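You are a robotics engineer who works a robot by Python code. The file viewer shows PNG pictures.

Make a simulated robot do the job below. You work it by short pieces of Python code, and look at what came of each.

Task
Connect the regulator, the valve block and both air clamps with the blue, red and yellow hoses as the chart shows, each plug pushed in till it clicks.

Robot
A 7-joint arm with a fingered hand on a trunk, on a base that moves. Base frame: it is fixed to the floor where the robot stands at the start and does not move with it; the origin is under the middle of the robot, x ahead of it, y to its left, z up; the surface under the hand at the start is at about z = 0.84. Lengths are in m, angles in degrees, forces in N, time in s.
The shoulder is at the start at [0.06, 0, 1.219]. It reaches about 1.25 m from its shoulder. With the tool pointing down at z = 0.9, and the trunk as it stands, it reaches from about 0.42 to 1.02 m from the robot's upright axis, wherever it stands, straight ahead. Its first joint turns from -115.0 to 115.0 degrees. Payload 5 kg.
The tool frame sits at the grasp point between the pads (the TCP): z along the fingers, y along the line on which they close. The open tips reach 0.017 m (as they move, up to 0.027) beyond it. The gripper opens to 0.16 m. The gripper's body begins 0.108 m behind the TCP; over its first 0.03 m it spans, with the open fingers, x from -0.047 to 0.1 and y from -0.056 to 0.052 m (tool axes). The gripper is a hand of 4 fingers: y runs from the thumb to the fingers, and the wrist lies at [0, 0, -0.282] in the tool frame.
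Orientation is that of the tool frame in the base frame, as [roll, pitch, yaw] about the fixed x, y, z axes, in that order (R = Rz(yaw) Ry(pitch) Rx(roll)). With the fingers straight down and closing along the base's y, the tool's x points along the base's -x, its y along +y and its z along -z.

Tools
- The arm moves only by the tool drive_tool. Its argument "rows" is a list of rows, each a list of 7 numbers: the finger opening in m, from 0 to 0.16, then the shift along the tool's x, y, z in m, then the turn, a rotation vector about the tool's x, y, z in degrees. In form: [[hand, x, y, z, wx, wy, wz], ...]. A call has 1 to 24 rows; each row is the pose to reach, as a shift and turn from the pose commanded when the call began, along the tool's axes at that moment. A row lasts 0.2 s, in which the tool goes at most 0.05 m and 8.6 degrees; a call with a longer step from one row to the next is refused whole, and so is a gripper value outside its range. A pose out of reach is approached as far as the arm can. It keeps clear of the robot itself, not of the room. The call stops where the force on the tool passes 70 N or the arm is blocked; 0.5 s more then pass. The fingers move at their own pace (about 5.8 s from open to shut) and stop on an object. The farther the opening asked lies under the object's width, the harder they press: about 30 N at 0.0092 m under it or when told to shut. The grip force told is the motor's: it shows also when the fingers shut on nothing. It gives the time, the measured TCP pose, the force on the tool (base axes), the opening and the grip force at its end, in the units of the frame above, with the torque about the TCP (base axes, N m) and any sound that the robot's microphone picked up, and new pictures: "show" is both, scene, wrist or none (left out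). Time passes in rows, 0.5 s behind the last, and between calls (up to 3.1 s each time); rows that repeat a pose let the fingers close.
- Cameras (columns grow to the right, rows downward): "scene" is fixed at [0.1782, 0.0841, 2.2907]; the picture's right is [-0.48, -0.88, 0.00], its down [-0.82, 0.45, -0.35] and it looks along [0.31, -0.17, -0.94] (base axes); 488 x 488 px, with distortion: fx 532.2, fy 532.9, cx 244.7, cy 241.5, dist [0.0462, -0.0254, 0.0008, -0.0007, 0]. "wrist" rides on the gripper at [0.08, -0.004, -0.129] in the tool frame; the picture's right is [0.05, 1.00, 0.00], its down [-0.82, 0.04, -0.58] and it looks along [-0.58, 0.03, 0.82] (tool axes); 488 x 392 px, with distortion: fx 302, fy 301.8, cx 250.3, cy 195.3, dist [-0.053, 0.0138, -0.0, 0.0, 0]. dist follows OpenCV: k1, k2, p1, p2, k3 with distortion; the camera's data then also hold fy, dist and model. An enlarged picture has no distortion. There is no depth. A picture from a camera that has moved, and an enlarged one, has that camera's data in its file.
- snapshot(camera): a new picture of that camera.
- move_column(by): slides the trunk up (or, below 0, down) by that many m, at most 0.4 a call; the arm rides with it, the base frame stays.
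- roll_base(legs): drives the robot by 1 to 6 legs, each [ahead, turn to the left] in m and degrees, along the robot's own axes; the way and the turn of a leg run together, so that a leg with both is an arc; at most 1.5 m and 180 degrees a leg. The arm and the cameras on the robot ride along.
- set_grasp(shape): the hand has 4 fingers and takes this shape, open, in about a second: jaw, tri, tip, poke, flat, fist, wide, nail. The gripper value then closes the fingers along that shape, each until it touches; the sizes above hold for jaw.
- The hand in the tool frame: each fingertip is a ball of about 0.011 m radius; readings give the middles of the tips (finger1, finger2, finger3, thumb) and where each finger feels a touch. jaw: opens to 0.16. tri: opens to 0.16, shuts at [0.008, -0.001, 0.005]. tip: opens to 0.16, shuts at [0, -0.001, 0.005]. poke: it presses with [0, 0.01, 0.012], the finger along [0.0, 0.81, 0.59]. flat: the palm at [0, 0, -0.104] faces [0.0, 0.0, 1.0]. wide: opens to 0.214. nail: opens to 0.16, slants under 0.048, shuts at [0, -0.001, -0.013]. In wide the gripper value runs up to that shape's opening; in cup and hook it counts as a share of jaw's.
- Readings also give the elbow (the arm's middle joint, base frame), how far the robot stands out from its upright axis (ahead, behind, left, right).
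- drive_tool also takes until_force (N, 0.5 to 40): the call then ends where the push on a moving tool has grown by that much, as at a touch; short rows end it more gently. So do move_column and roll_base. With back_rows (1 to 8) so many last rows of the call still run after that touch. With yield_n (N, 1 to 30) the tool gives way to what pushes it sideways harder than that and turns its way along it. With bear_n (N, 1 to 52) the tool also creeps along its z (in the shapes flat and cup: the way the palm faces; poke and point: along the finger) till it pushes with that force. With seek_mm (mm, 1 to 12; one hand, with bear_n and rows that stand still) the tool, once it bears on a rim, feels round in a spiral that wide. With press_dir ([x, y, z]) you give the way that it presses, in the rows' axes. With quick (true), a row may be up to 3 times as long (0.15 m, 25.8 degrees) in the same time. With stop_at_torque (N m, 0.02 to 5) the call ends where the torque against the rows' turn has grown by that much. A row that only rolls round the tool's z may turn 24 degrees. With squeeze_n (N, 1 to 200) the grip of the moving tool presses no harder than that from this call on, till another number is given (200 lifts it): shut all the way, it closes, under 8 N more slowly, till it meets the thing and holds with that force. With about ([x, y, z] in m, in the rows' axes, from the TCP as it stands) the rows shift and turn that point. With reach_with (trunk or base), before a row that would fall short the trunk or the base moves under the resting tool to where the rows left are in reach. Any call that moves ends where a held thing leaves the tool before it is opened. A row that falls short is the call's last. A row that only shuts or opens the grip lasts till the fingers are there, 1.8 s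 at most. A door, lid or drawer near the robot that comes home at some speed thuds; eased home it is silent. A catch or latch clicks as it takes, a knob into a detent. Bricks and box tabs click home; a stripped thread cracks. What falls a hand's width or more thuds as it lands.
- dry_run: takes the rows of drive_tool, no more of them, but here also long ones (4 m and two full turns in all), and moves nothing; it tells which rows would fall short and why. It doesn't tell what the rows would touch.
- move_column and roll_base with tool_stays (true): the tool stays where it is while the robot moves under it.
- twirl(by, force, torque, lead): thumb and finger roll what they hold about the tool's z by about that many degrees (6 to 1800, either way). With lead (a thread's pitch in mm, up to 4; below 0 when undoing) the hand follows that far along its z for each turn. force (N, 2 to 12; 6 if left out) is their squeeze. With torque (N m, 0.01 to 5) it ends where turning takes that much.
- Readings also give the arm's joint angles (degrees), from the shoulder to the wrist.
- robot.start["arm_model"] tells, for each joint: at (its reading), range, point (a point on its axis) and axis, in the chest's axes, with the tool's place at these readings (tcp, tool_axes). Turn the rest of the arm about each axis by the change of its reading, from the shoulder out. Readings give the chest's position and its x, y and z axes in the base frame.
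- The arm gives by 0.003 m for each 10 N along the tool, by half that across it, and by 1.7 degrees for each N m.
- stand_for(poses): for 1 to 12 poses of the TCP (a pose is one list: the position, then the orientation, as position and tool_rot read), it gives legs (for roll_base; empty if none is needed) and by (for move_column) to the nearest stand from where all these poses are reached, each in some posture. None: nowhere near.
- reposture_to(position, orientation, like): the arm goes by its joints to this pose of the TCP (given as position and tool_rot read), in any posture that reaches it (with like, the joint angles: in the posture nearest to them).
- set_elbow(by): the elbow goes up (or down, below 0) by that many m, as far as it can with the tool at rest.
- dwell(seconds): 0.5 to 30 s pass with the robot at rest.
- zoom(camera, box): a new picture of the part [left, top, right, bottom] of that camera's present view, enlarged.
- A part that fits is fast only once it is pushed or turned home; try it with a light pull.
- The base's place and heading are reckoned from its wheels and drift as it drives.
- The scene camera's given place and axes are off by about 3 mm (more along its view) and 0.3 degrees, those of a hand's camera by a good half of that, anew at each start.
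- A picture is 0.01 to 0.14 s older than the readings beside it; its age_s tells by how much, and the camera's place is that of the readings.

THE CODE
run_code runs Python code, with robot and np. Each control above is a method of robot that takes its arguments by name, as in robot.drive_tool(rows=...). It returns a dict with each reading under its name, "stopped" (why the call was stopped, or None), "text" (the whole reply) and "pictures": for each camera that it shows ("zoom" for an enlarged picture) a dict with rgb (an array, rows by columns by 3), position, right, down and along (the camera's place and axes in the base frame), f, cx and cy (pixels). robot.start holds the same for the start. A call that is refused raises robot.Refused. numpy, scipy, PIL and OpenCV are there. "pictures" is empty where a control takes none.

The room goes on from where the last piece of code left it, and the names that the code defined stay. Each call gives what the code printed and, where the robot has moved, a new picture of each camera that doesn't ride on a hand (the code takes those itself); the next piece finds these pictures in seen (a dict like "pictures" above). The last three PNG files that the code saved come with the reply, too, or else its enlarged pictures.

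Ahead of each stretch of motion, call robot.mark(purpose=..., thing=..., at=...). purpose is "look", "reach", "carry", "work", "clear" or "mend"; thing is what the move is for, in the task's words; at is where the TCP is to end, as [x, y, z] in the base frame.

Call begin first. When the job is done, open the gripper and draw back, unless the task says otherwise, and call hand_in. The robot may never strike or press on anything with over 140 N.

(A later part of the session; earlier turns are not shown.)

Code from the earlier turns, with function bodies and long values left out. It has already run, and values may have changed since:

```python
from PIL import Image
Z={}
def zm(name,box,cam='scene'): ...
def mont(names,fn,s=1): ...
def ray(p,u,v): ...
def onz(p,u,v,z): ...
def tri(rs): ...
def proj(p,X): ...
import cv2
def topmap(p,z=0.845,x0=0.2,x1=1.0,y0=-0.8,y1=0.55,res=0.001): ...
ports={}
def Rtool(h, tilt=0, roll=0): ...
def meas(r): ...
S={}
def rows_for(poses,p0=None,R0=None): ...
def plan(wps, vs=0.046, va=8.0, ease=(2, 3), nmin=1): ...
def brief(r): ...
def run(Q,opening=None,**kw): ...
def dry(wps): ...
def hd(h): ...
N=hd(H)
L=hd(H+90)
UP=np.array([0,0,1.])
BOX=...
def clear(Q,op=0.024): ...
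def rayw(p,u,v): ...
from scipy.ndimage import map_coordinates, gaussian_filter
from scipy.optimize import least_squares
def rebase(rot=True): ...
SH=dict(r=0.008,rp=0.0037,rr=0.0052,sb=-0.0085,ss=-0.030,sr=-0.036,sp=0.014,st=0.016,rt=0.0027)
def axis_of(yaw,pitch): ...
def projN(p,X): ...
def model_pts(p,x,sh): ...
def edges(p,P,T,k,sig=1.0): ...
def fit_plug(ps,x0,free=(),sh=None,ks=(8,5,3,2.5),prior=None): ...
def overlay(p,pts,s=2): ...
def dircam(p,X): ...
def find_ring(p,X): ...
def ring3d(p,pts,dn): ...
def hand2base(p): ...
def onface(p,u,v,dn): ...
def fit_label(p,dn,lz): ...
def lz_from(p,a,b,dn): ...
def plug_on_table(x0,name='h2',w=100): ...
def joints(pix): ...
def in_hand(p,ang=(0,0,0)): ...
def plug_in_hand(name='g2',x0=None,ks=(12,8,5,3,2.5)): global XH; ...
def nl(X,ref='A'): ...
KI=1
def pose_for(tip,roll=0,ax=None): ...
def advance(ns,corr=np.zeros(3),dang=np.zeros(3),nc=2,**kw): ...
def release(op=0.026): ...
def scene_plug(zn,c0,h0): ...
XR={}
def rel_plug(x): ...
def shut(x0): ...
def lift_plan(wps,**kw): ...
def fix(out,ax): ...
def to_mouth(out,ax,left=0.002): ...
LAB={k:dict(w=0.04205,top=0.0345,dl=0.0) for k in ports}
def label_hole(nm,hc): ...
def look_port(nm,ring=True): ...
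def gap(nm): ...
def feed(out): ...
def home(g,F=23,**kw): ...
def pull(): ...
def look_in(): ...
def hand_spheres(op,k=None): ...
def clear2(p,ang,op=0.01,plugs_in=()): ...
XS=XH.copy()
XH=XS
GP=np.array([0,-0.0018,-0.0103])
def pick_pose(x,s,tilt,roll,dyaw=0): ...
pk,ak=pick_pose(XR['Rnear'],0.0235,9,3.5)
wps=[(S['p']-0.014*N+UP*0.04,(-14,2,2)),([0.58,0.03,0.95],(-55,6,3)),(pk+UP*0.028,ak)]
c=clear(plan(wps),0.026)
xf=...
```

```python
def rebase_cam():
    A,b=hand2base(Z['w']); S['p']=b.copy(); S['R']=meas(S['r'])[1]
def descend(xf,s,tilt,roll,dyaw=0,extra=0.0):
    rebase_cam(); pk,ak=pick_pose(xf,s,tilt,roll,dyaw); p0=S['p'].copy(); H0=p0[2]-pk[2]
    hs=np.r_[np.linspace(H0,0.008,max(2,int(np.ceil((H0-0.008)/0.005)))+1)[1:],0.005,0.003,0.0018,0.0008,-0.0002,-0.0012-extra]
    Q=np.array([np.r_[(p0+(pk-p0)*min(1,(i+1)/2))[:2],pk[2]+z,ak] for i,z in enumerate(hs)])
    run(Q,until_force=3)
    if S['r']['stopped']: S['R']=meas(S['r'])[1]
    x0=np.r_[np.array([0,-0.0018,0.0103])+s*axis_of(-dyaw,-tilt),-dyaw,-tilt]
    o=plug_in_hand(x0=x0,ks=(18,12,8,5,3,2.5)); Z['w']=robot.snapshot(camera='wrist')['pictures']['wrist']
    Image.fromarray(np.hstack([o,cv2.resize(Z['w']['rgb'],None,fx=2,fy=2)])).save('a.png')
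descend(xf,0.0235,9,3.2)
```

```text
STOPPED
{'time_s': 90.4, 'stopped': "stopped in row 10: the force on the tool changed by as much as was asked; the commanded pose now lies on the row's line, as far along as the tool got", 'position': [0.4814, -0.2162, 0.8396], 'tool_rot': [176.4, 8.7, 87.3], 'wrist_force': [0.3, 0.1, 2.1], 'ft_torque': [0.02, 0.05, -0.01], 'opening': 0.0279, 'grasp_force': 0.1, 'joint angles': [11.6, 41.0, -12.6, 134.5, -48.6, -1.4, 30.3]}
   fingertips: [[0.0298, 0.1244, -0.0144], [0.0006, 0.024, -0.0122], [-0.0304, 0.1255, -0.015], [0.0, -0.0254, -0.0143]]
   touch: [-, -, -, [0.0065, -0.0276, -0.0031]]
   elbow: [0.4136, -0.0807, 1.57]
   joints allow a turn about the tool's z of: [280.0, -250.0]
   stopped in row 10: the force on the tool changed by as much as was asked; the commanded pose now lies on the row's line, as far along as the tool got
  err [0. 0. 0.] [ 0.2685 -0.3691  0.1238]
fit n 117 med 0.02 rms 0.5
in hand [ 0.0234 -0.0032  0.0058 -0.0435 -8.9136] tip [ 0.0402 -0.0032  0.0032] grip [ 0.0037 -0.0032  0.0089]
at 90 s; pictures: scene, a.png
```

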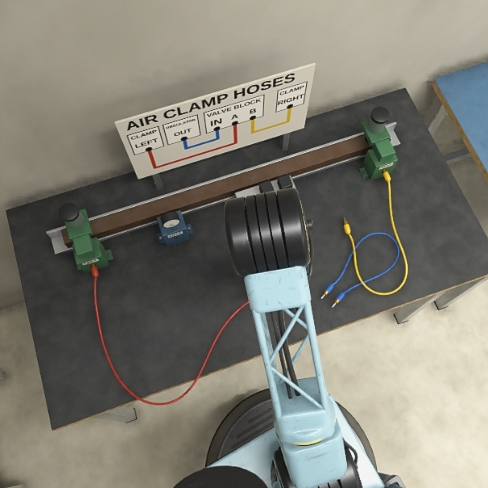

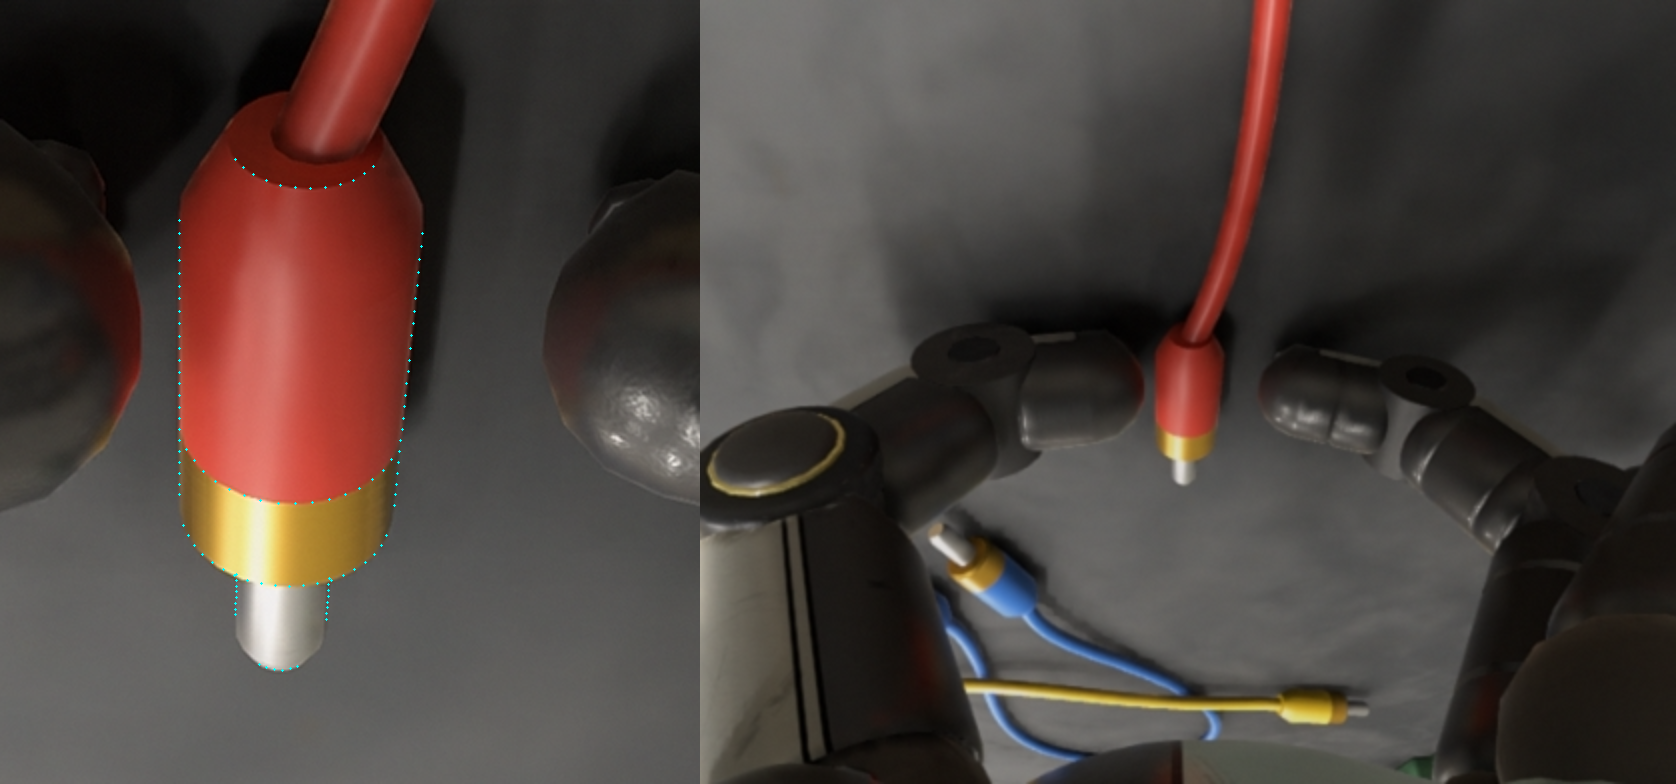

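```python
def shut(x0,dz=0.0008,bear=4):
    r=robot.drive_tool(rows=[[0,0,0,dz,0,0,0]]*2,squeeze_n=5,bear_n=bear); S['r']=r; brief(r); S['open']=0
    o=plug_in_hand(x0=x0,ks=(16,12,8,5,3,2.5)); Z['w']=robot.snapshot(camera='wrist')['pictures']['wrist']
    Image.fromarray(np.hstack([o,cv2.resize(Z['w']['rgb'],None,fx=2,fy=2)])).save('a.png')
    print('axis height at the pinch',XH[2]-XH[0]*np.tan(np.radians(XH[4])))
x0=XH.copy(); x0[1]=-0.002; shut(x0)
```

```text
{'time_s': 92.6, 'stopped': None, 'position': [0.4828, -0.2176, 0.84], 'tool_rot': [175.8, 8.7, 87.1], 'wrist_force': [0.5, 0.9, 5.0], 'ft_torque': [0.11, -0.35, 0.01], 'opening': 0.0108, 'grasp_force': 5.0, 'joint angles': [11.2, 41.1, -13.3, 134.6, -48.4, -2.5, 30.3]}
   fingertips: [[0.0305, 0.1125, -0.0053], [0.0003, 0.0141, -0.0124], [-0.03, 0.1062, -0.0005], [-0.0002, -0.0187, -0.0139]]
   touch: [[0.0322, 0.1116, 0.0028], [-0.0004, 0.0058, -0.0117], -, [0.002, -0.0121, -0.0099]]
   elbow: [0.4108, -0.0804, 1.5673]
   joints allow a turn about the tool's z of: [280.0, -250.0]
fit n 90 med 0.25 rms 0.63
in hand [ 0.0237 -0.0024  0.0059 -0.5462 -8.5265] tip [ 0.0405 -0.0025  0.0034] grip [ 0.0039 -0.0022  0.0089]
axis height at the pinch 0.009460694147000643
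at 93 s; pictures: scene, a.png
```

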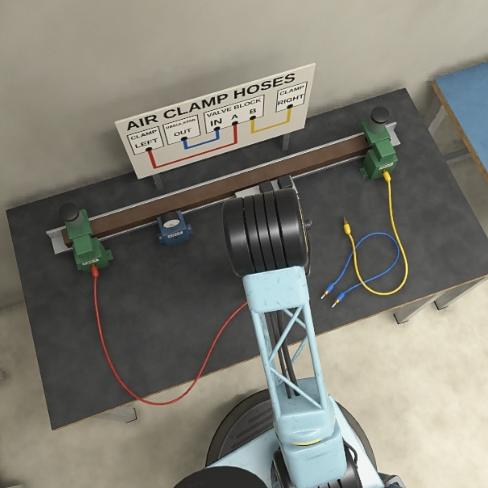

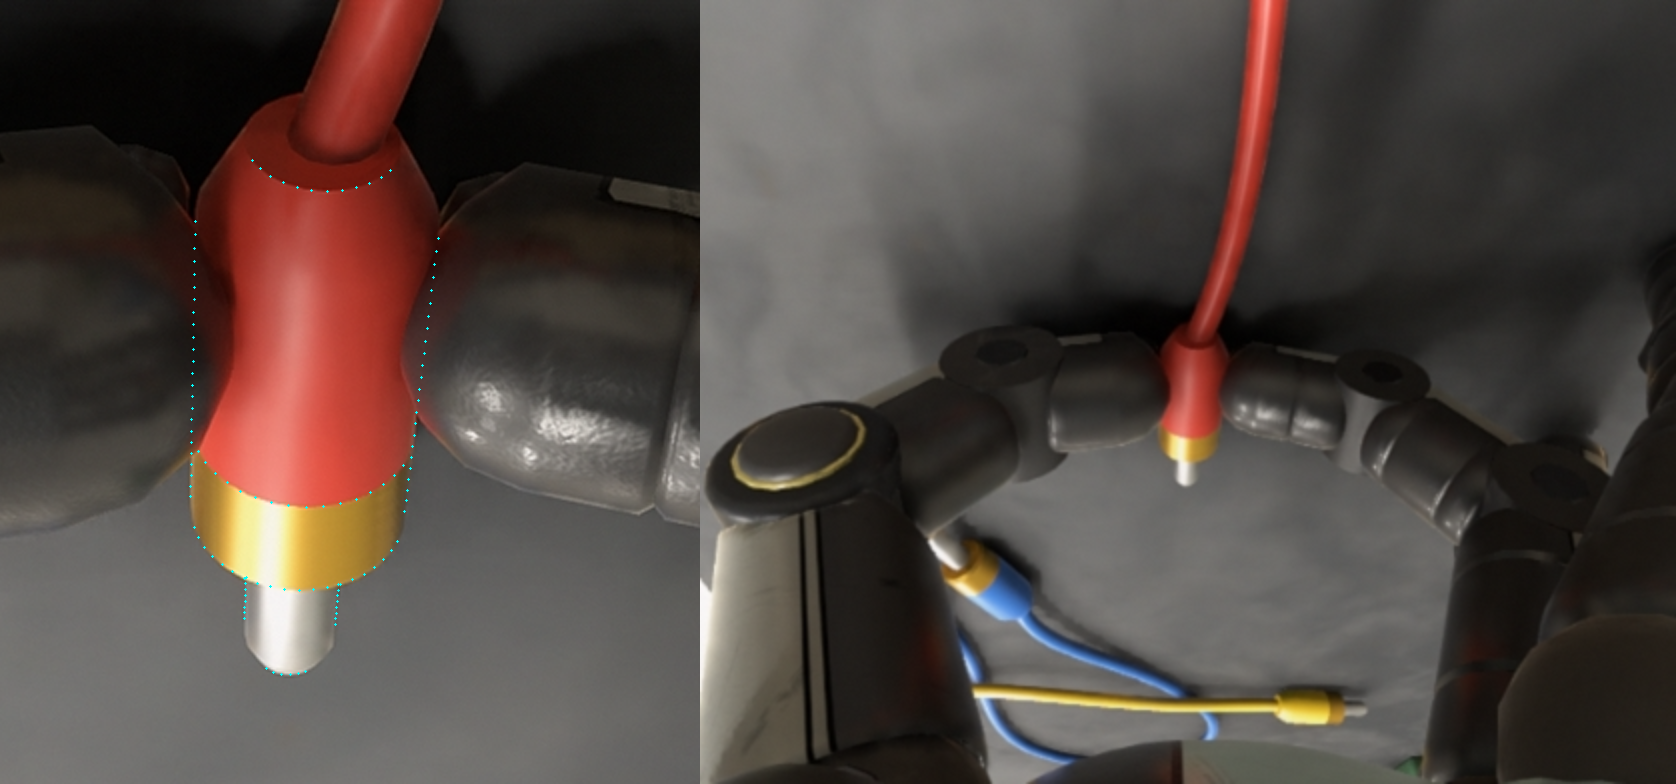

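```python
S['port']='A'; rebase_cam(); S['R']=Rtool(-92.6,8.8,3.5); S['p'][2]-=0.001
for k in('IN','A','B'): ports[k]=ports[k]+N*0.001
pp,aa=pose_for(ports['A']-0.016*N+0.002*UP,45); print(pp,aa)
Q=lift_plan([([0.53,-0.24,0.915],(-62,9,16)),([0.61,-0.262,0.895],(-20,9,40)),(pp,aa)],vs=0.04,ease=(2,3))
c=clear(Q,0.01); print(c, min(clear2(q[:3],q[3:])[0] for q in Q[3:]), clear2(pp+0.032*N-0.002*UP,aa))
print(dry([(q[:3],q[3:]) for q in Q[::3]]+[(pp+0.04*N,aa)]))
if c[0][0]>0.004:
    robot.mark(purpose='carry',thing='red hose plug to valve block A',at=pp.tolist())
    run(Q,squeeze_n=22); out,ax=look_port('A')
```

```text
[ 0.6412 -0.262   0.8829] (np.float64(-8.636109160265441), np.float64(9.067033462693395), 45)
((0.023, 'A', [-0.03, 0.095, 0.004]), 17, 18) (13.2, 'table', [0.0, -0.042, -0.022]) [(8.8, 'A11', [-0.041, 0.002, -0.112]), (9.3, 'A10', [-0.03, 0.095, 0.004]), (11.2, 'table', [0.0, -0.042, -0.022])]
every row is in reach
fingertips at the last pose, as now bent (base frame): [[0.66, -0.186, 0.961], [0.677, -0.266, 0.9], [0.718, -0.202, 0.961], [0.673, -0.291, 0.878]]
{'time_s': 96.7, 'stopped': None, 'position': [0.6385, -0.2629, 0.8824], 'tool_rot': [134.7, 6.4, 165.0], 'wrist_force': [0.1, 0.0, -0.2], 'ft_torque': [-0.02, 0.01, 0.03], 'opening': 0.0081, 'grasp_force': 22.4, 'joint angles': [42.5, 54.8, 1.1, 98.8, -129.5, -58.4, 20.7]}
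   fingertips: [[0.0296, 0.0949, 0.0033], [0.0004, 0.0131, -0.0118], [-0.0304, 0.0948, 0.0044], [0.0008, -0.0178, -0.0153]]
   touch: [-, [0.0005, 0.0058, -0.0112], -, [0.0005, -0.0086, -0.0123]]
   elbow: [0.378, -0.2935, 1.4721]
   joints allow a turn about the tool's z of: [160.0, -210.0]
  err [-0.0027 -0.0009 -0.0005] [-0.0583  0.0135  0.0676]
fit n 74 med 0.2 rms 0.67
in hand [ 0.0239 -0.0023  0.0056 -0.6099 -8.4026] tip [ 0.0407 -0.0025  0.0031] grip [ 0.0041 -0.0021  0.0086]
label 0.04162 0.01708
ring against label 0.0001589442344152508 -0.00014413869755924846 0.005297041743667882 7.13222521017588e-05
label hole [ 0.6963 -0.2792  0.8855] to go n,l,z [ 0.0201 -0.0006 -0.0015]
ring hole [ 0.6698 -0.2871  0.8972] to go n,l,z [-0.0048 -0.0128  0.0102]
axis -9.37486832380453 0.032447219440849544 cam-derived tcp - commanded [-0.0026  0.001  -0.0009]
at 97 s; pictures: scene, a.png, b.png
```

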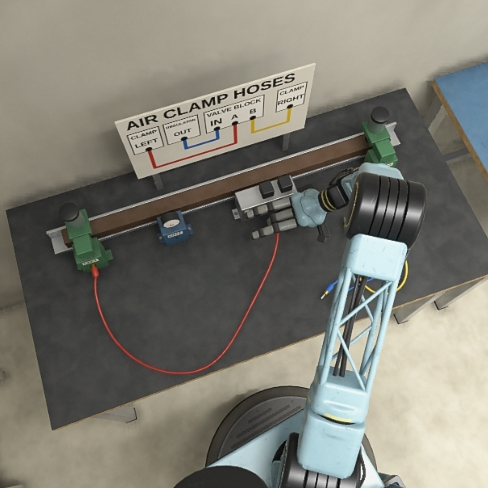

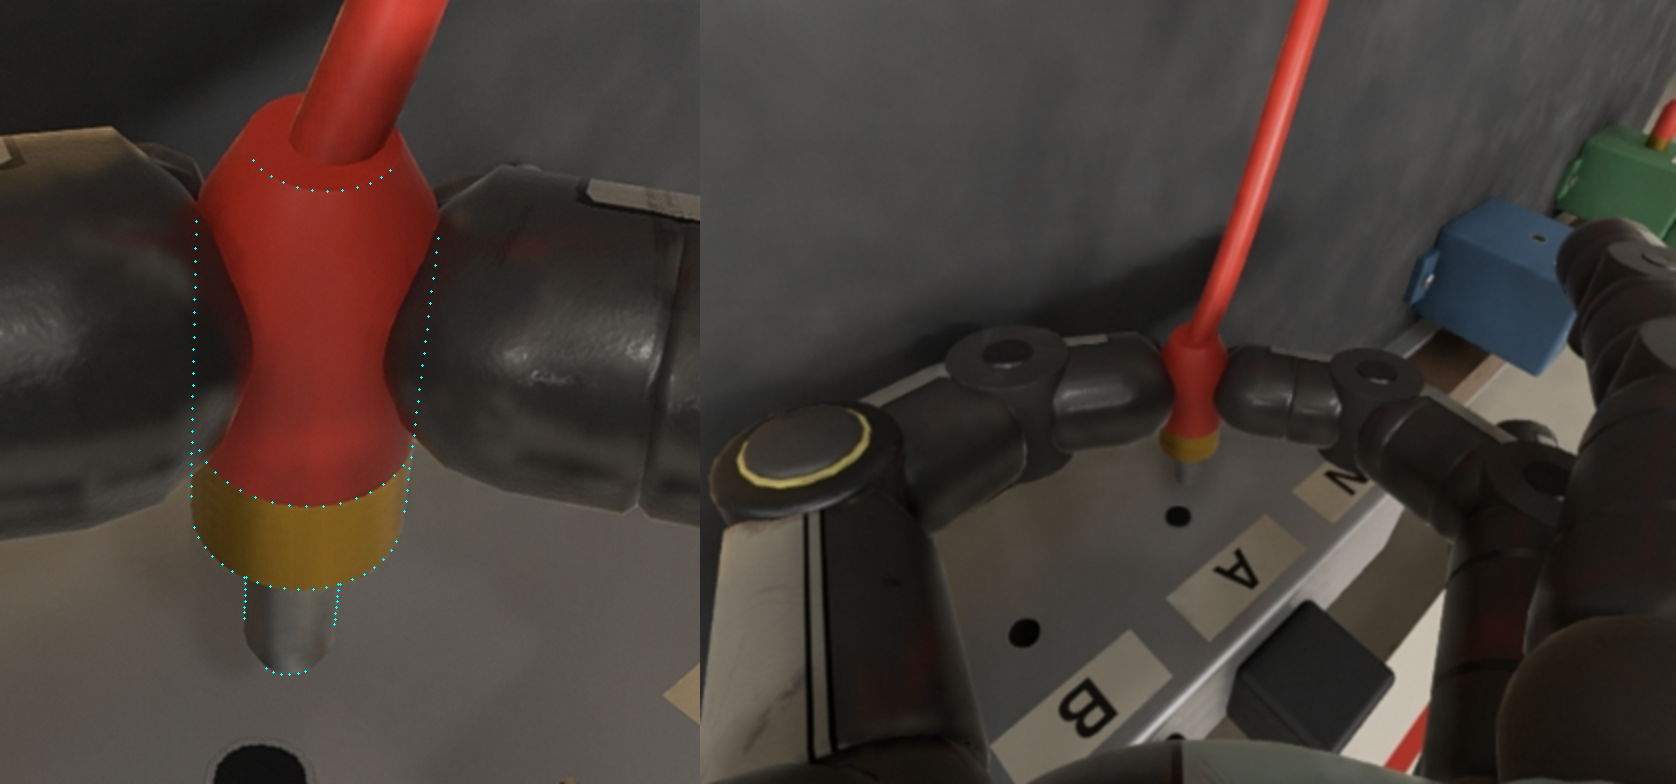

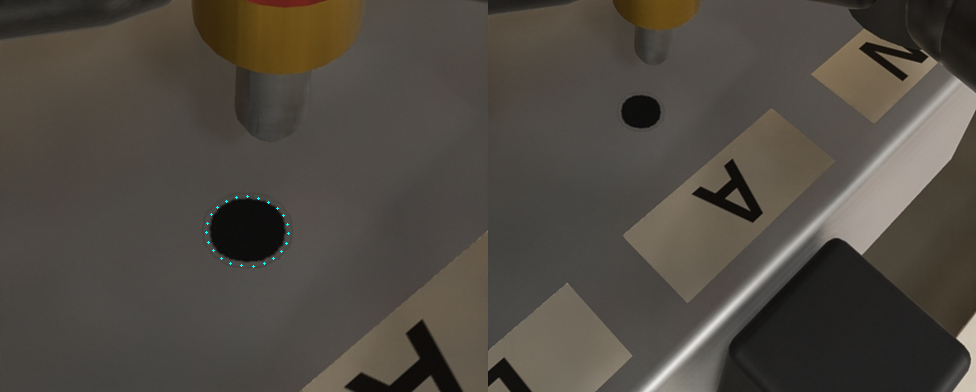

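```python
out['ring']=out['label']
def to_mouth(out,ax,left=0.002):
    dn,corr,da=fix(out,ax); print(dn,corr,da)
    advance((dn-left)*np.array([0.2,0.5,0.78,0.93,1]),corr,da,nc=3,until_force=3)
    return look_port(S['port'],ring=False)
ports['A']=np.array([0.696,-0.2792,0.8856])
robot.mark(purpose='work',thing='red hose plug into valve block A',at=[0.675,-0.269,0.881])
out,ax=to_mouth(out,ax)
zm('s',[225,160,335,270]); mont(['s'],'c.png',2)
```

```text
0.02005185133506084 [-0.0001 -0.0006 -0.0015] [-0.0576 -0.0459  0.    ]
{'time_s': 98.1, 'stopped': None, 'position': [0.6569, -0.2651, 0.8807], 'tool_rot': [134.7, 6.2, 165.0], 'wrist_force': [0.1, 0.7, -0.4], 'ft_torque': [0.0, 0.01, 0.02], 'opening': 0.0081, 'grasp_force': 21.8, 'joint angles': [41.5, 55.9, 0.8, 96.0, -129.5, -59.3, 22.3]}
   fingertips: [[0.0296, 0.0949, 0.0033], [0.0004, 0.0131, -0.0118], [-0.0304, 0.0948, 0.0044], [0.0008, -0.0178, -0.0153]]
   touch: [-, [0.0001, 0.0058, -0.0108], -, [-0.0002, -0.0092, -0.0111]]
   elbow: [0.3864, -0.287, 1.4647]
   joints allow a turn about the tool's z of: [160.0, -210.0]
  err [-0.002   0.0004 -0.0007] [-0.0113  0.1746  0.0928]
went n,l,z [ 0.0185  0.0008 -0.0017] force n,l,z [-0.   0.7 -0.4] tcp to face 0.04087786758643929
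fit n 70 med 0.16 rms 0.62
in hand [ 0.0238 -0.0023  0.0058 -0.5256 -8.5266] tip [ 0.0406 -0.0025  0.0033] grip [ 0.004  -0.0022  0.0087]
Traceback (most recent call last):
  File "code52", line 6, in to_mouth
    return look_port(S['port'],ring=False)
  File "code42", line 20, in look_port
    hl=label_hole(nm,ports[nm]); hs=dict(label=hl,ring=hl)
  File "code42", line 12, in label_hole
    lz,wd,ht=fit_label(f,dn,[*np.percentile(X@L,[5,95]),*np.percentile(X[:,2],[10,90])]); s=LAB[nm]['w']/wd
             ~~~~~~~~~^^^^^^^^^^^^^^^^^^^^^^^^^^^^^^^^^^^^^^^^^^^^^^^^^^^^^^^^^^^^^^^^^^
  File "code17", line 13, in fit_label
    new.append(np.median(X@L) if i<2 else np.median(X[:,2]))
                         ~^~
ValueError: matmul: Input operand 1 has a mismatch in its core dimension 0, with gufunc signature (n?,k),(k,m?)->(n?,m?) (size 3 is different from 0)
at 98 s; pictures: scene, a.png
```

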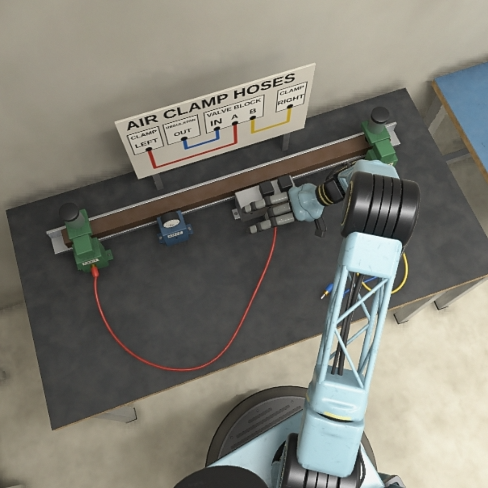

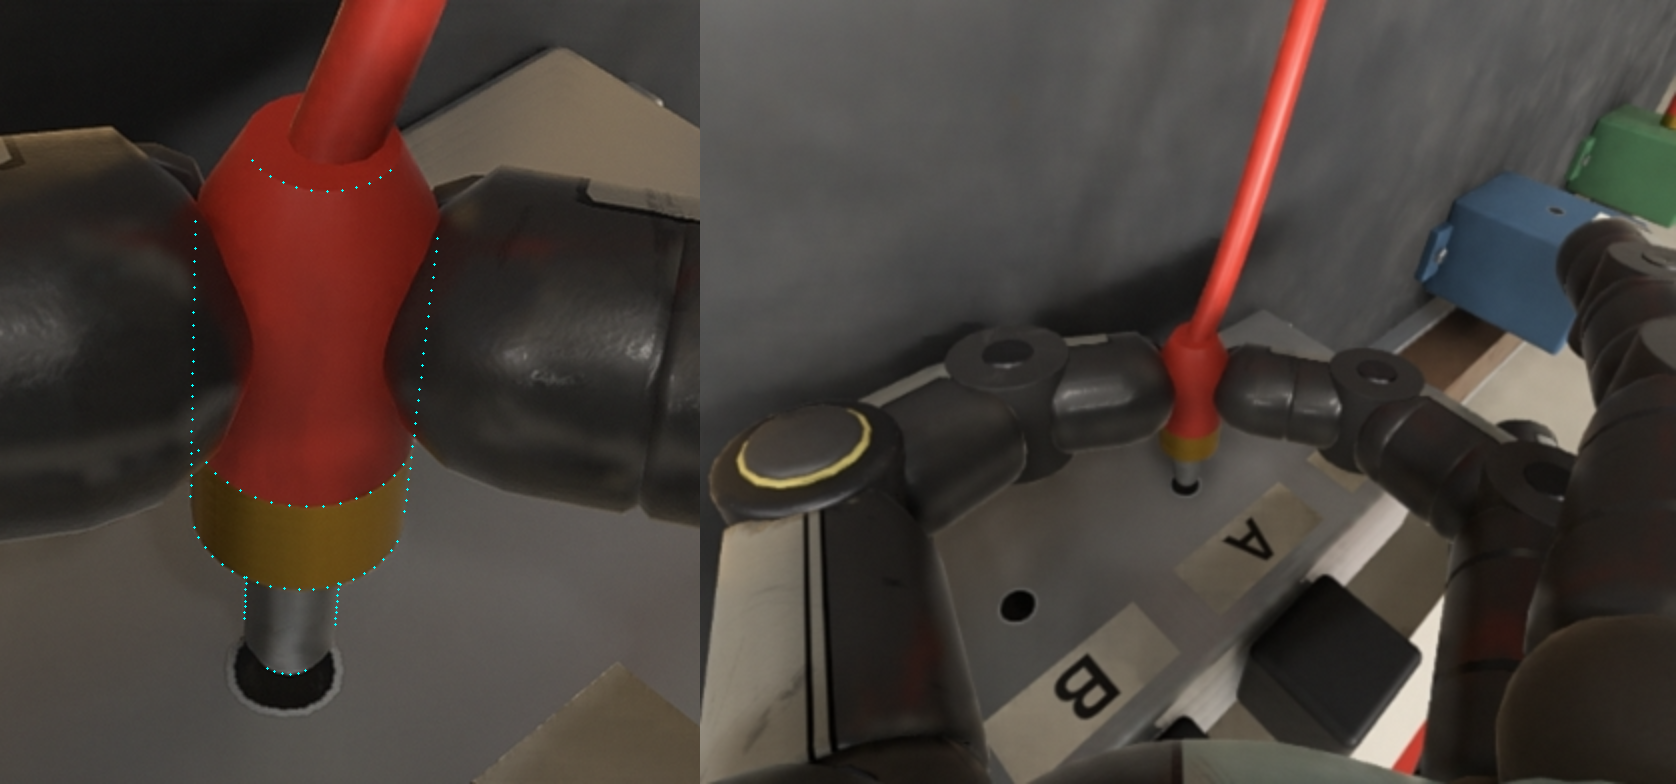

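```python
def label_hole(nm,hc):
    w=Z['w']; dn=hc@N
    u=proj(w,hc+0.0255*UP); f=zm('face',[int(u[0]-80),int(u[1]-64),int(u[0]+80),int(u[1]+64)],'wrist')
    if nm in('IN','A','B'):
        c=gaussian_filter(f['rgb'].astype(float),(1,1,0)); ch=np.clip(100+900*(c[...,1]-c[...,2])/(c.mean(2)+25),0,255)
        f={k:v for k,v in f.items() if not k.startswith('_')}; f['rgb']=np.stack([ch,np.clip(2*c[...,0],0,255),np.clip(2*c[...,2],0,255)],-1).astype(np.uint8); Z['face']=f
    g=gaussian_filter(f['rgb'][...,0].astype(float),1.5)
    # coarse: best rectangle over shifts and scales
    t=np.linspace(-.9,.9,15); best=(-1e9,)
    for s in np.arange(0.96,1.041,0.01):
        hw,hh=0.021*s,0.0085*s
        def rect(e): return np.vstack([np.outer(t*hw,L)+UP*(hh+e),np.outer(t*hw,L)-UP*(hh+e),np.outer(t*hh,UP)+L*(hw+e),np.outer(t*hh,UP)-L*(hw+e)])
        dl,dz=np.meshgrid(np.arange(-.008,.0081,.0004),np.arange(-.008,.0081,.0004)); C=hc+0.026*UP+dl.reshape(-1,1)*L+dz.reshape(-1,1)*UP
        ui=projN(f,C[:,None]+rect(-.0005)[None]); uo=projN(f,C[:,None]+rect(.0005)[None])
        sc=(map_coordinates(g,[ui[...,1],ui[...,0]],order=1)-map_coordinates(g,[uo[...,1],uo[...,0]],order=1)).mean(1); i=sc.argmax()
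        if sc[i]>best[0]: best=(sc[i],[C[i]@L-hw,C[i]@L+hw,C[i][2]-hh,C[i][2]+hh])
    lz,wd,ht=fit_label(f,dn,best[1]); s=LAB[nm]['w']/wd
    top=w['position']+(N*dn+L*(lz[0]+lz[1])/2+UP*lz[3]-w['position'])*s
    print('label',round(wd,5),round(ht*s,5))
    return top-UP*LAB[nm]['top']+L*LAB[nm]['dl']
def disc(X,r0=0.004):
    # centre of a port's black disc on the plane through X
    u=proj(Z['w'],X); p=zm('disc',[int(u[0]-40),int(u[1]-32),int(u[0]+40),int(u[1]+32)],'wrist'); dn=X@N; c=np.array([X@L,X[2],r0]); t=np.linspace(0,2*np.pi,60,endpoint=False)[:,None]
    for k in(14,8,4,3):
        P=N*dn+L*(c[0]+c[2]*np.cos(t))+UP*(c[1]+c[2]*np.sin(t)); e,n,ok=edges(p,P,-np.sin(t)*L+np.cos(t)*UP,k); E=np.array([onface(p,*q,dn) for q in e[ok]]); q=np.stack([E@L,E[:,2]],1)
        c=least_squares(lambda v:np.r_[np.hypot(*(q-v[:2]).T)-v[2],[(v[2]-r0)]*5],c,loss='cauchy',f_scale=1e-4 if k<5 else 4e-4,x_scale=1e-3).x
    return N*dn+L*c[0]+UP*c[1],c[2]
out,ax=look_port('A',ring=False)
A_,b_=hand2base(Z['w']); tip=A_@(XH[:3]+0.017*axis_of(*XH[3:]))+b_; hA=tip+out['label']
a1,r1=disc(hA); b1,r2=disc(hA-0.055*L); print(a1-hA,r1,r2,(a1-b1)@L,(a1-b1)[2])
d=Z['w']['position']+(a1-Z['w']['position'])*0.055/((a1-b1)@L)-tip; print('by holes',d@N,d@L,d[2])
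```

```text
fit n 72 med 0.19 rms 0.64
in hand [ 0.0238 -0.0023  0.0058 -0.5418 -8.5534] tip [ 0.0406 -0.0025  0.0033] grip [ 0.004  -0.0022  0.0088]
label 0.04231 0.01711
label hole [ 0.695  -0.28    0.8848] to go n,l,z [ 0.0022 -0.0006  0.0005]
ring hole [ 0.695  -0.28    0.8848] to go n,l,z [ 0.0022 -0.0006  0.0005]
axis -9.189482136318299 -0.13139248825797015 cam-derived tcp - commanded [-0.0038  0.0007 -0.002 ]
[ 0.      0.0001 -0.0002] 0.004103474298647572 0.004128270200366364 0.05526091023970206 0.00010350420187454912
by holes 0.001542290792557128 -0.0008092133107471093 0.0005819427164519553
at 98 s; pictures: a.png, b.png
```

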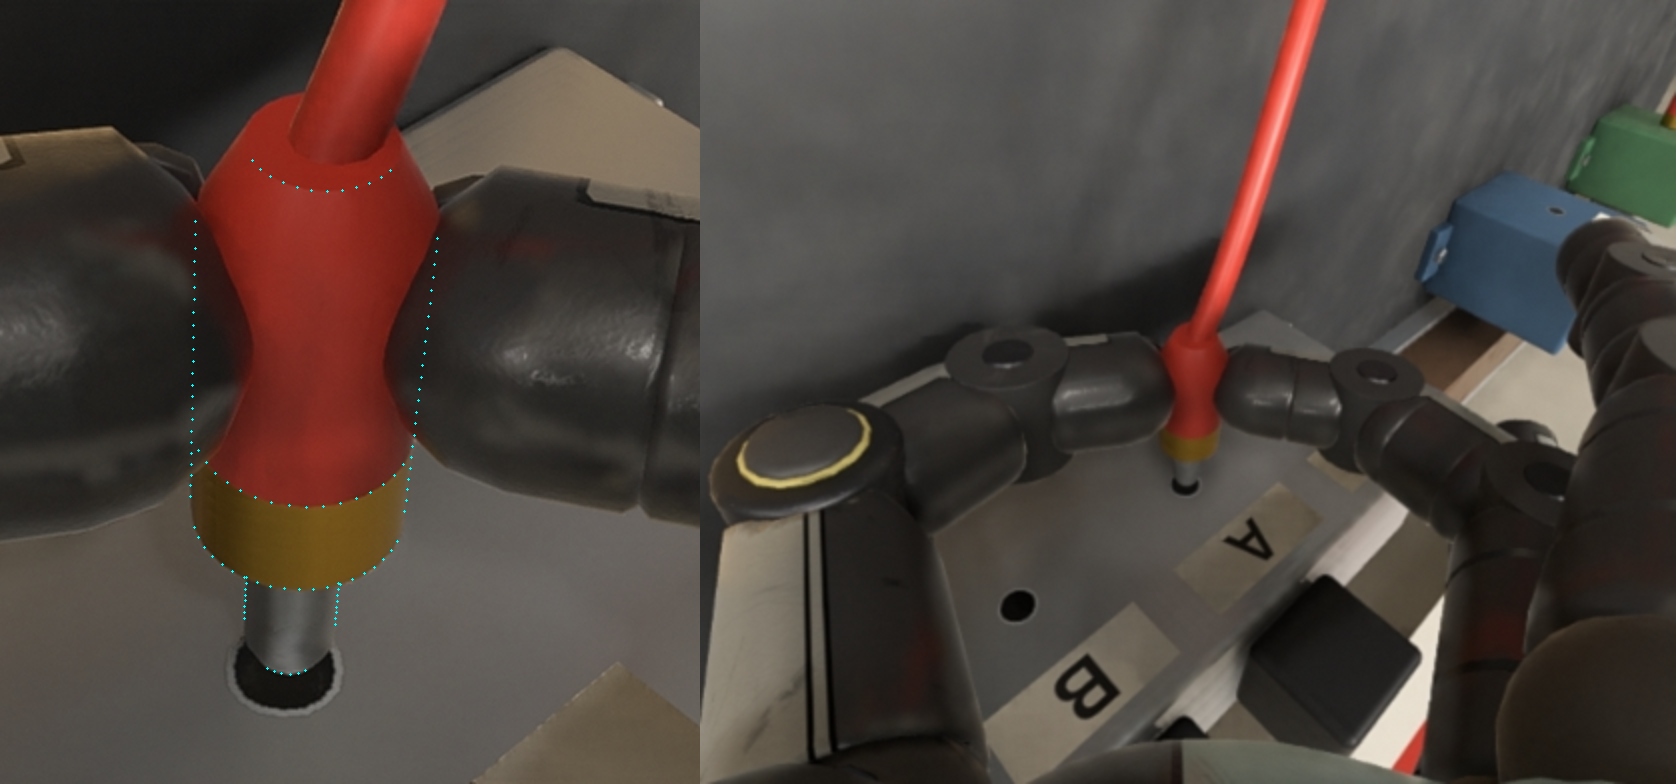

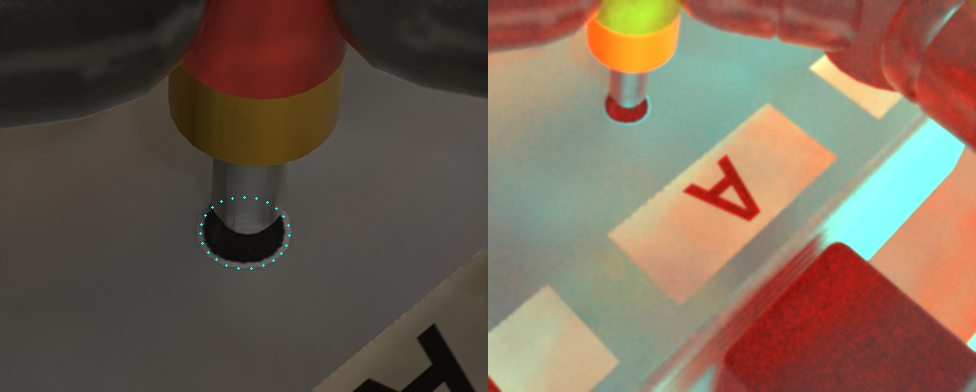

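```python
def feed(out):
    d=out['label']; dn=d@N; corr=d-N*dn
    advance(np.r_[dn*np.array([0.15,0.5,0.9]),dn+0.0013*np.arange(1,7)],corr,until_force=7)
    g,x=gap(S['port'])
    ok=g[0]<0.0135 and abs(g[1])<0.002 and abs(g[2])<0.002 and abs(x[4]-XH[4])<4 and S['r']['grasp_force']>5
    print('entered',ok); return ok,g
def home(g,F=21,over=0.0095,**kw):
    f0=max(0,-np.array(S['r']['wrist_force'])@N); tot=g[0]-0.001+over; n=int(np.ceil(tot/0.0014))
    r=advance(np.linspace(0,tot,n+1)[1:],until_force=F-f0,**kw); g,x=gap(S['port'])
    return 'snap' in r['text'] or 'click' in r['text'],g
def look_in():
    p=in_hand(zm('g2',[182,150,318,260],'wrist')); best=None
    import io,contextlib
    for sl in(0,0.002,0.004,0.006):
        x0=XH.copy(); x0[:3]-=sl*axis_of(*XH[3:])
        with contextlib.redirect_stdout(io.StringIO()):
            x,_=fit_plug([p],x0,ks=(10,7,5,3,2.5),prior=lambda x:np.repeat([(x[2]-x0[2])/0.002,(x[4]-x0[4])/6],6))
        P,T=model_pts(p,x,SH); e,n,ok=edges(p,P,T,2.5); sc=(ok&(np.abs(((projN(p,P)-e)*n).sum(1))<0.7)).sum()
        if best is None or sc>best[0]: best=(sc,x)
    x=best[1]; print('in hand',x,best[0])
    Z['w']=robot.snapshot(camera='wrist')['pictures']['wrist']
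    Image.fromarray(np.hstack([overlay(p,model_pts(p,x,SH)[0])[:,150:850],cv2.resize(Z['w']['rgb'],None,fx=2,fy=2)])).save('a.png')
    return x
ok,g=feed(out)
if ok:
    snapped,g=home(g,squeeze_n=27); print('snapped',snapped)
```

```text
{'time_s': 100.4, 'stopped': None, 'position': [0.6654, -0.2673, 0.8805], 'tool_rot': [134.7, 6.2, 164.9], 'wrist_force': [-3.4, -0.7, -1.4], 'ft_torque': [0.0, 0.02, -0.09], 'opening': 0.0081, 'grasp_force': 22.0, 'joint angles': [41.0, 56.3, 0.7, 94.7, -129.5, -59.8, 23.3]}
   fingertips: [[0.0296, 0.0949, 0.0033], [0.0004, 0.0131, -0.0118], [-0.0304, 0.0948, 0.0044], [0.0008, -0.0178, -0.0153]]
   touch: [-, [0.0001, 0.0053, -0.0109], -, [-0.0005, -0.0089, -0.0125]]
   elbow: [0.3945, -0.2877, 1.4638]
   joints allow a turn about the tool's z of: [160.0, -220.0]
  err [-0.0033  0.0004 -0.0014] [-0.0111  0.1746 -0.0072]
went n,l,z [ 0.0087 -0.0008 -0.0002] force n,l,z [-3.2 -1.2 -1.4] tcp to face 0.03213268709584853
in hand [ 0.0236 -0.0028  0.0055 -1.5846 -8.957 ] 53
label 0.04236 0.01708
collar to hole n,l,z [ 0.0101 -0.     -0.0003]
entered True
STOPPED
{'time_s': 103.8, 'stopped': "stopped in row 14: the force on the tool changed by as much as was asked; the commanded pose now lies on the row's line, as far along as the tool got", 'position': [0.6745, -0.2696, 0.8798], 'tool_rot': [134.7, 6.3, 165.1], 'wrist_force': [-7.5, 1.1, 0.8], 'ft_torque': [-0.04, -0.05, -0.05], 'opening': 0.0077, 'grasp_force': 26.8, 'joint angles': [40.4, 57.0, 0.4, 93.2, -129.3, -60.3, 23.9]}
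   fingertips: [[0.0298, 0.0947, 0.0046], [0.0004, 0.0131, -0.0118], [-0.0298, 0.0937, 0.0052], [0.0008, -0.0178, -0.0153]]
   touch: [-, [-0.0001, 0.0058, -0.0113], -, [0.0, -0.0092, -0.0124]]
   elbow: [0.3958, -0.2857, 1.4559]
   joints allow a turn about the tool's z of: [160.0, -220.0]
   heard: snap
   stopped in row 14: the force on the tool changed by as much as was asked; the commanded pose now lies on the row's line, as far along as the tool got
  err [0. 0. 0.] [-0.0373  0.078   0.1928]
went n,l,z [ 0.0094 -0.0008 -0.0007] force n,l,z [-7.6 -0.1  0.8] tcp to face 0.022779230712069377
in hand [ 0.0239 -0.0021  0.0054 -0.9429 -7.6666] 45
label 0.04241 0.01707
collar to hole n,l,z [ 0.0001 -0.0002  0.0004]
snapped True
at 104 s; pictures: scene, a.png
```

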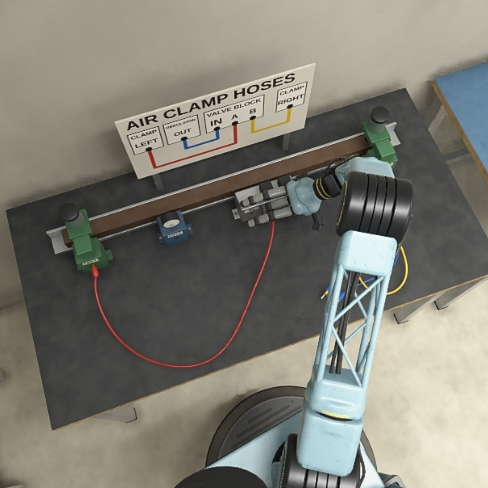

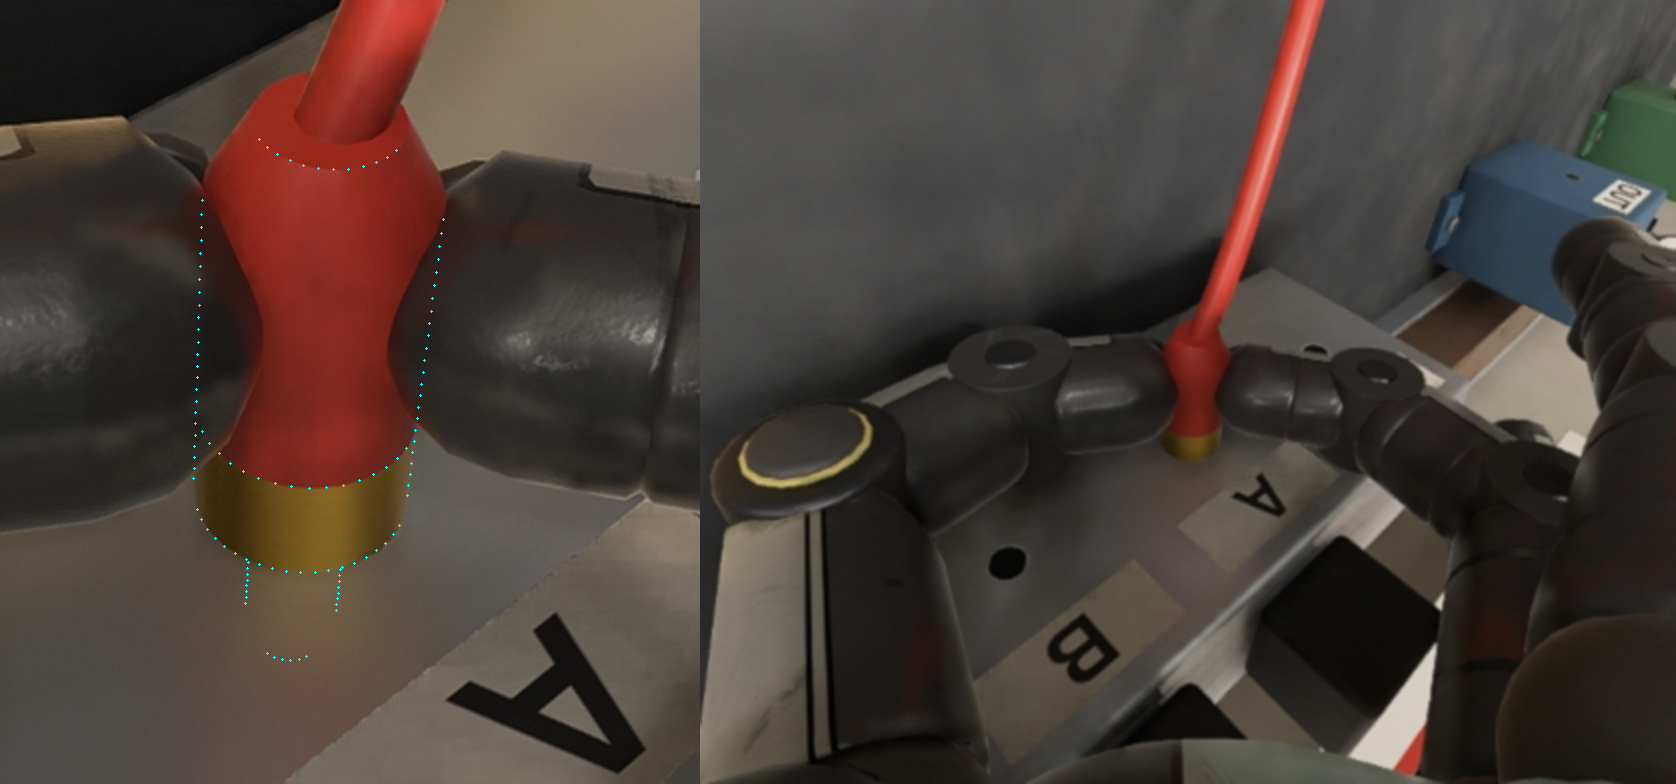

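```python
def pull():
    f0=max(0,-np.array(S['r']['wrist_force'])@N); d=0.0035+0.00042*f0
    r=advance(-d*np.array([0.3,0.65,1,1,1])); return gap(S['port'])[0]
pull()
zm('sol',[255,245,415,374],'wrist'); zm('s',[300,190,420,310]); mont(['sol','s'],'b.png',1.5)
XR['D']=np.array([0.561,-0.4605,0.8487,-16,0])
```

```text
{'time_s': 104.8, 'stopped': None, 'position': [0.674, -0.2684, 0.8805], 'tool_rot': [134.8, 6.3, 165.2], 'wrist_force': [9.3, -1.6, -1.4], 'ft_torque': [-0.02, 0.06, 0.07], 'opening': 0.0077, 'grasp_force': 27.0, 'joint angles': [40.4, 56.8, 0.3, 93.5, -129.3, -60.3, 23.7]}
   mean force: [9.55, -1.6, -0.61]
   fingertips: [[0.0298, 0.0947, 0.0046], [0.0004, 0.0131, -0.0118], [-0.0298, 0.0937, 0.0052], [0.0008, -0.0178, -0.0153]]
   touch: [-, [0.0002, 0.0061, -0.0116], -, [0.0002, -0.0088, -0.0126]]
   elbow: [0.3949, -0.2865, 1.4564]
   joints allow a turn about the tool's z of: [160.0, -220.0]
  err [0.0061 0.0001 0.0007] [-0.1334  0.1036  0.2818]
went n,l,z [-0.0007  0.0011  0.0007] force n,l,z [ 9.7 -0.  -0.6] tcp to face 0.023468507947562754
in hand [ 0.0245 -0.0025  0.0055 -1.5909 -7.1334] 44
label 0.04201 0.01716
collar to hole n,l,z [ 0.0007 -0.0001  0.0002]
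at 105 s; pictures: scene, a.png, b.png
```

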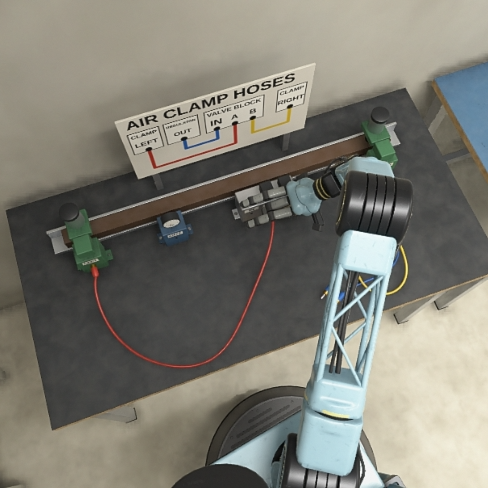

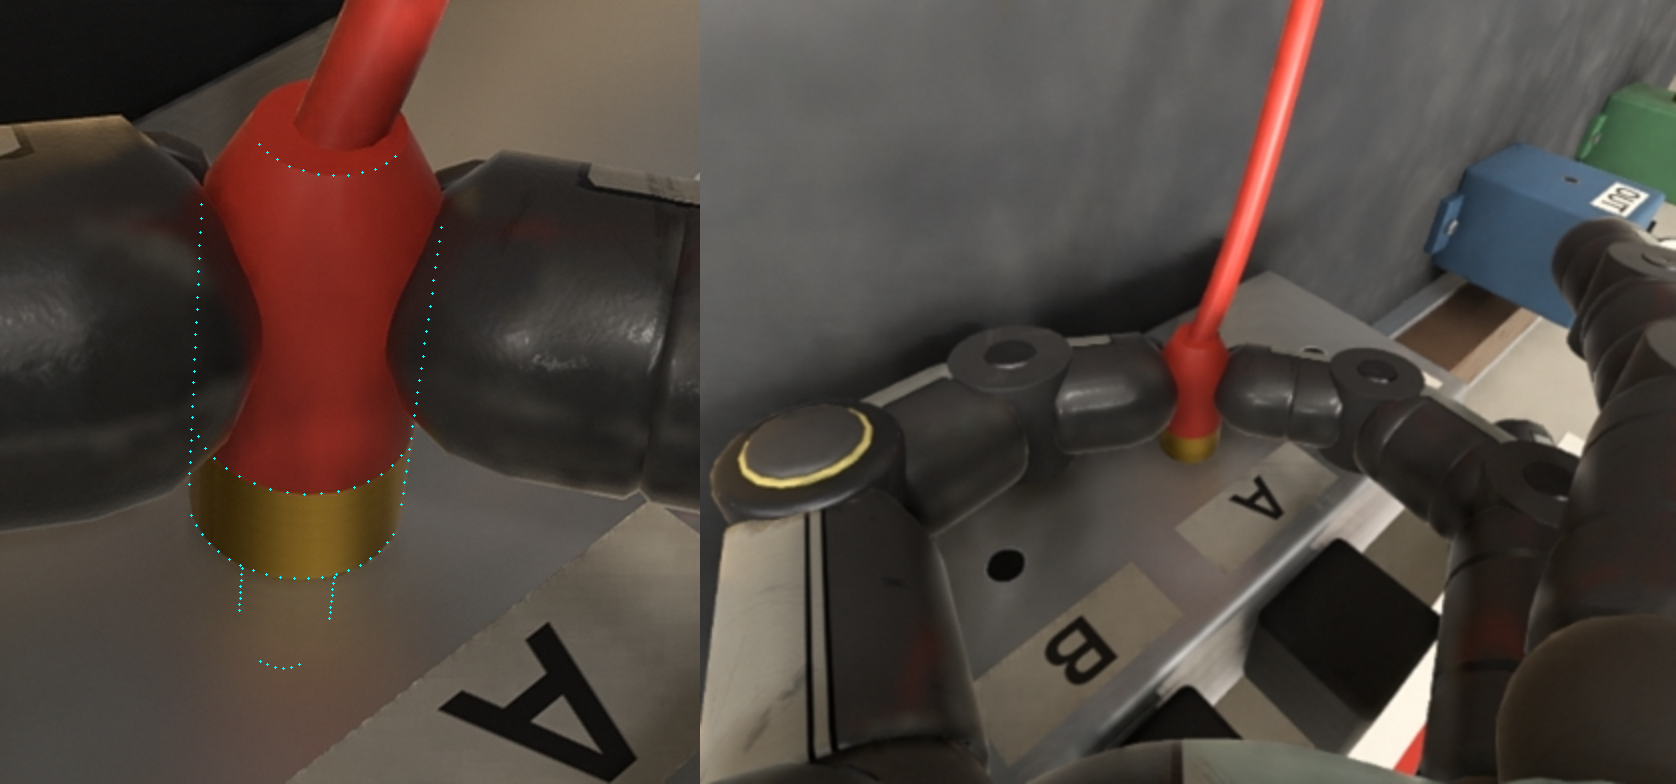

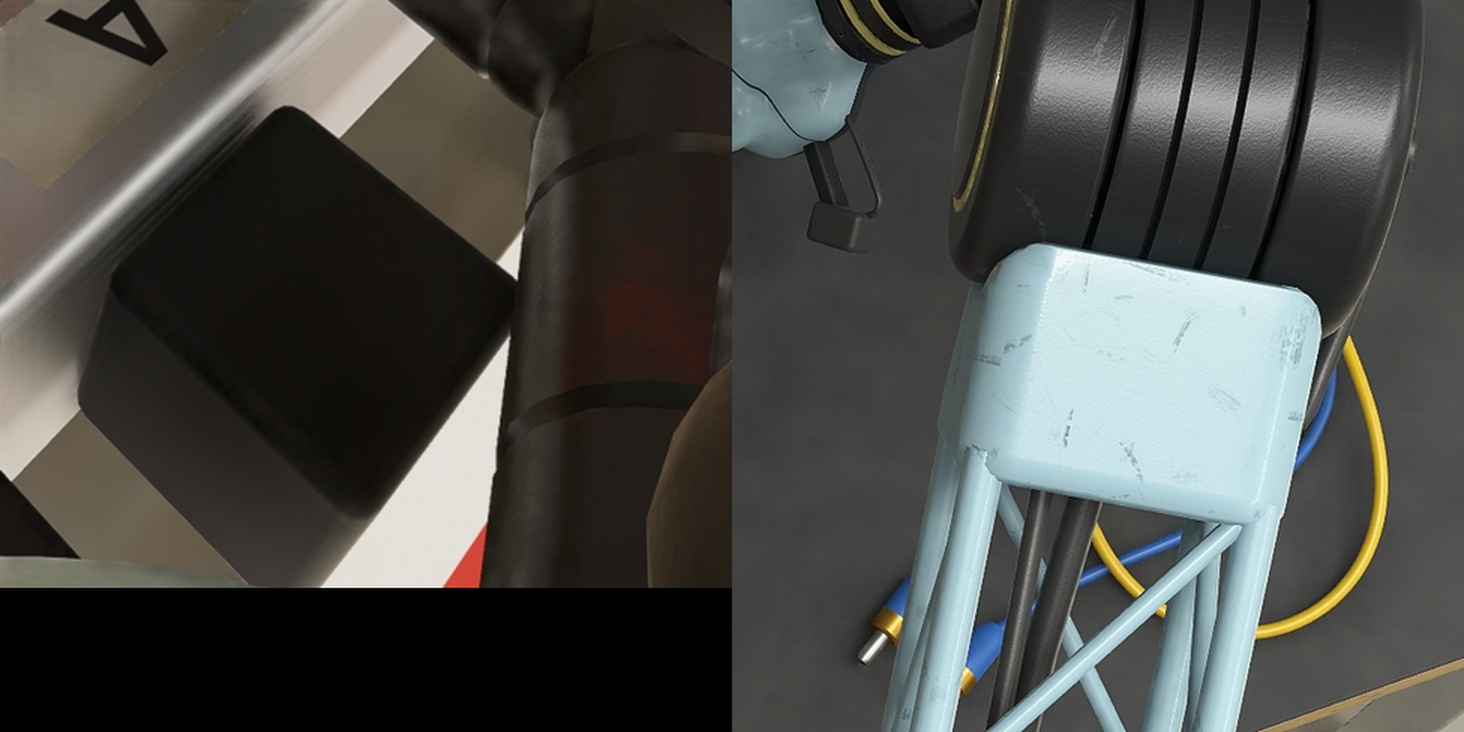

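```python
A_,b_=hand2base(Z['w']); hA=label_hole('A',ports['A'])
for q,l_ in(((288,103),0.017),((110,280),-0.017),((522,290),0.017),((358,520),-0.017)):
    o,d=ray(Z['sol'],q[0]/1.5,q[1]/1.5); X=o+d*((hA@L+l_)-o@L)/(d@L); print((X-hA)@N,(X-hA)[2])
XR['D']=np.array([0.5625,-0.461,0.8487,-13,0])
pk,ak=pick_pose(XR['D'],0.0245,0,1.5,6)
up=-Rtool(*S['ang'])[:,2]
wps=[(S['p']-0.012*N+up*0.028+0.004*UP,S['ang']+[0,0,-2]),([0.60,-0.37,0.915],(-8,4,22)),(pk+UP*0.028,ak)]
print(dry(wps+[(pk,ak),([0.65,-0.33,0.88],(-5,3,45))]))
Q=plan(wps); c=min(clear2(q[:3],q[3:],0.024,('A',))[0] for q in Q[1:]); print(c,clear(Q,0.024))
print([clear2(q[:3],q[3:],0.024,('A',))[0] for q in Q[:5]])
```

```text
label 0.04206 0.0171
0.015382354104540436 0.04170978007096038
0.012886230374304704 0.04238074741482689
0.015577953430171628 0.07357076059353462
0.013560417268427185 0.0741442646159598
every row is in reach
fingertips at the last pose, as now bent (base frame): [[0.629, -0.256, 0.943], [0.652, -0.329, 0.899], [0.688, -0.263, 0.945], [0.65, -0.353, 0.879]]
(26.8, 'table', [0.0, -0.026, -0.014]) ((0.0241, 'A', [0.0, -0.048, -0.022]), 0, 9)
[(7.8, 'plugA', [0.0, -0.026, -0.014]), (34.7, 'table', [0.0, -0.048, -0.022]), (47.2, 'table', [0.0, -0.048, -0.022]), (52.8, 'A11', [-0.03, 0.124, -0.014]), (60.9, 'A10', [-0.03, 0.124, -0.014])]
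at 105 s; pictures: scene, 246_zoom.png
```

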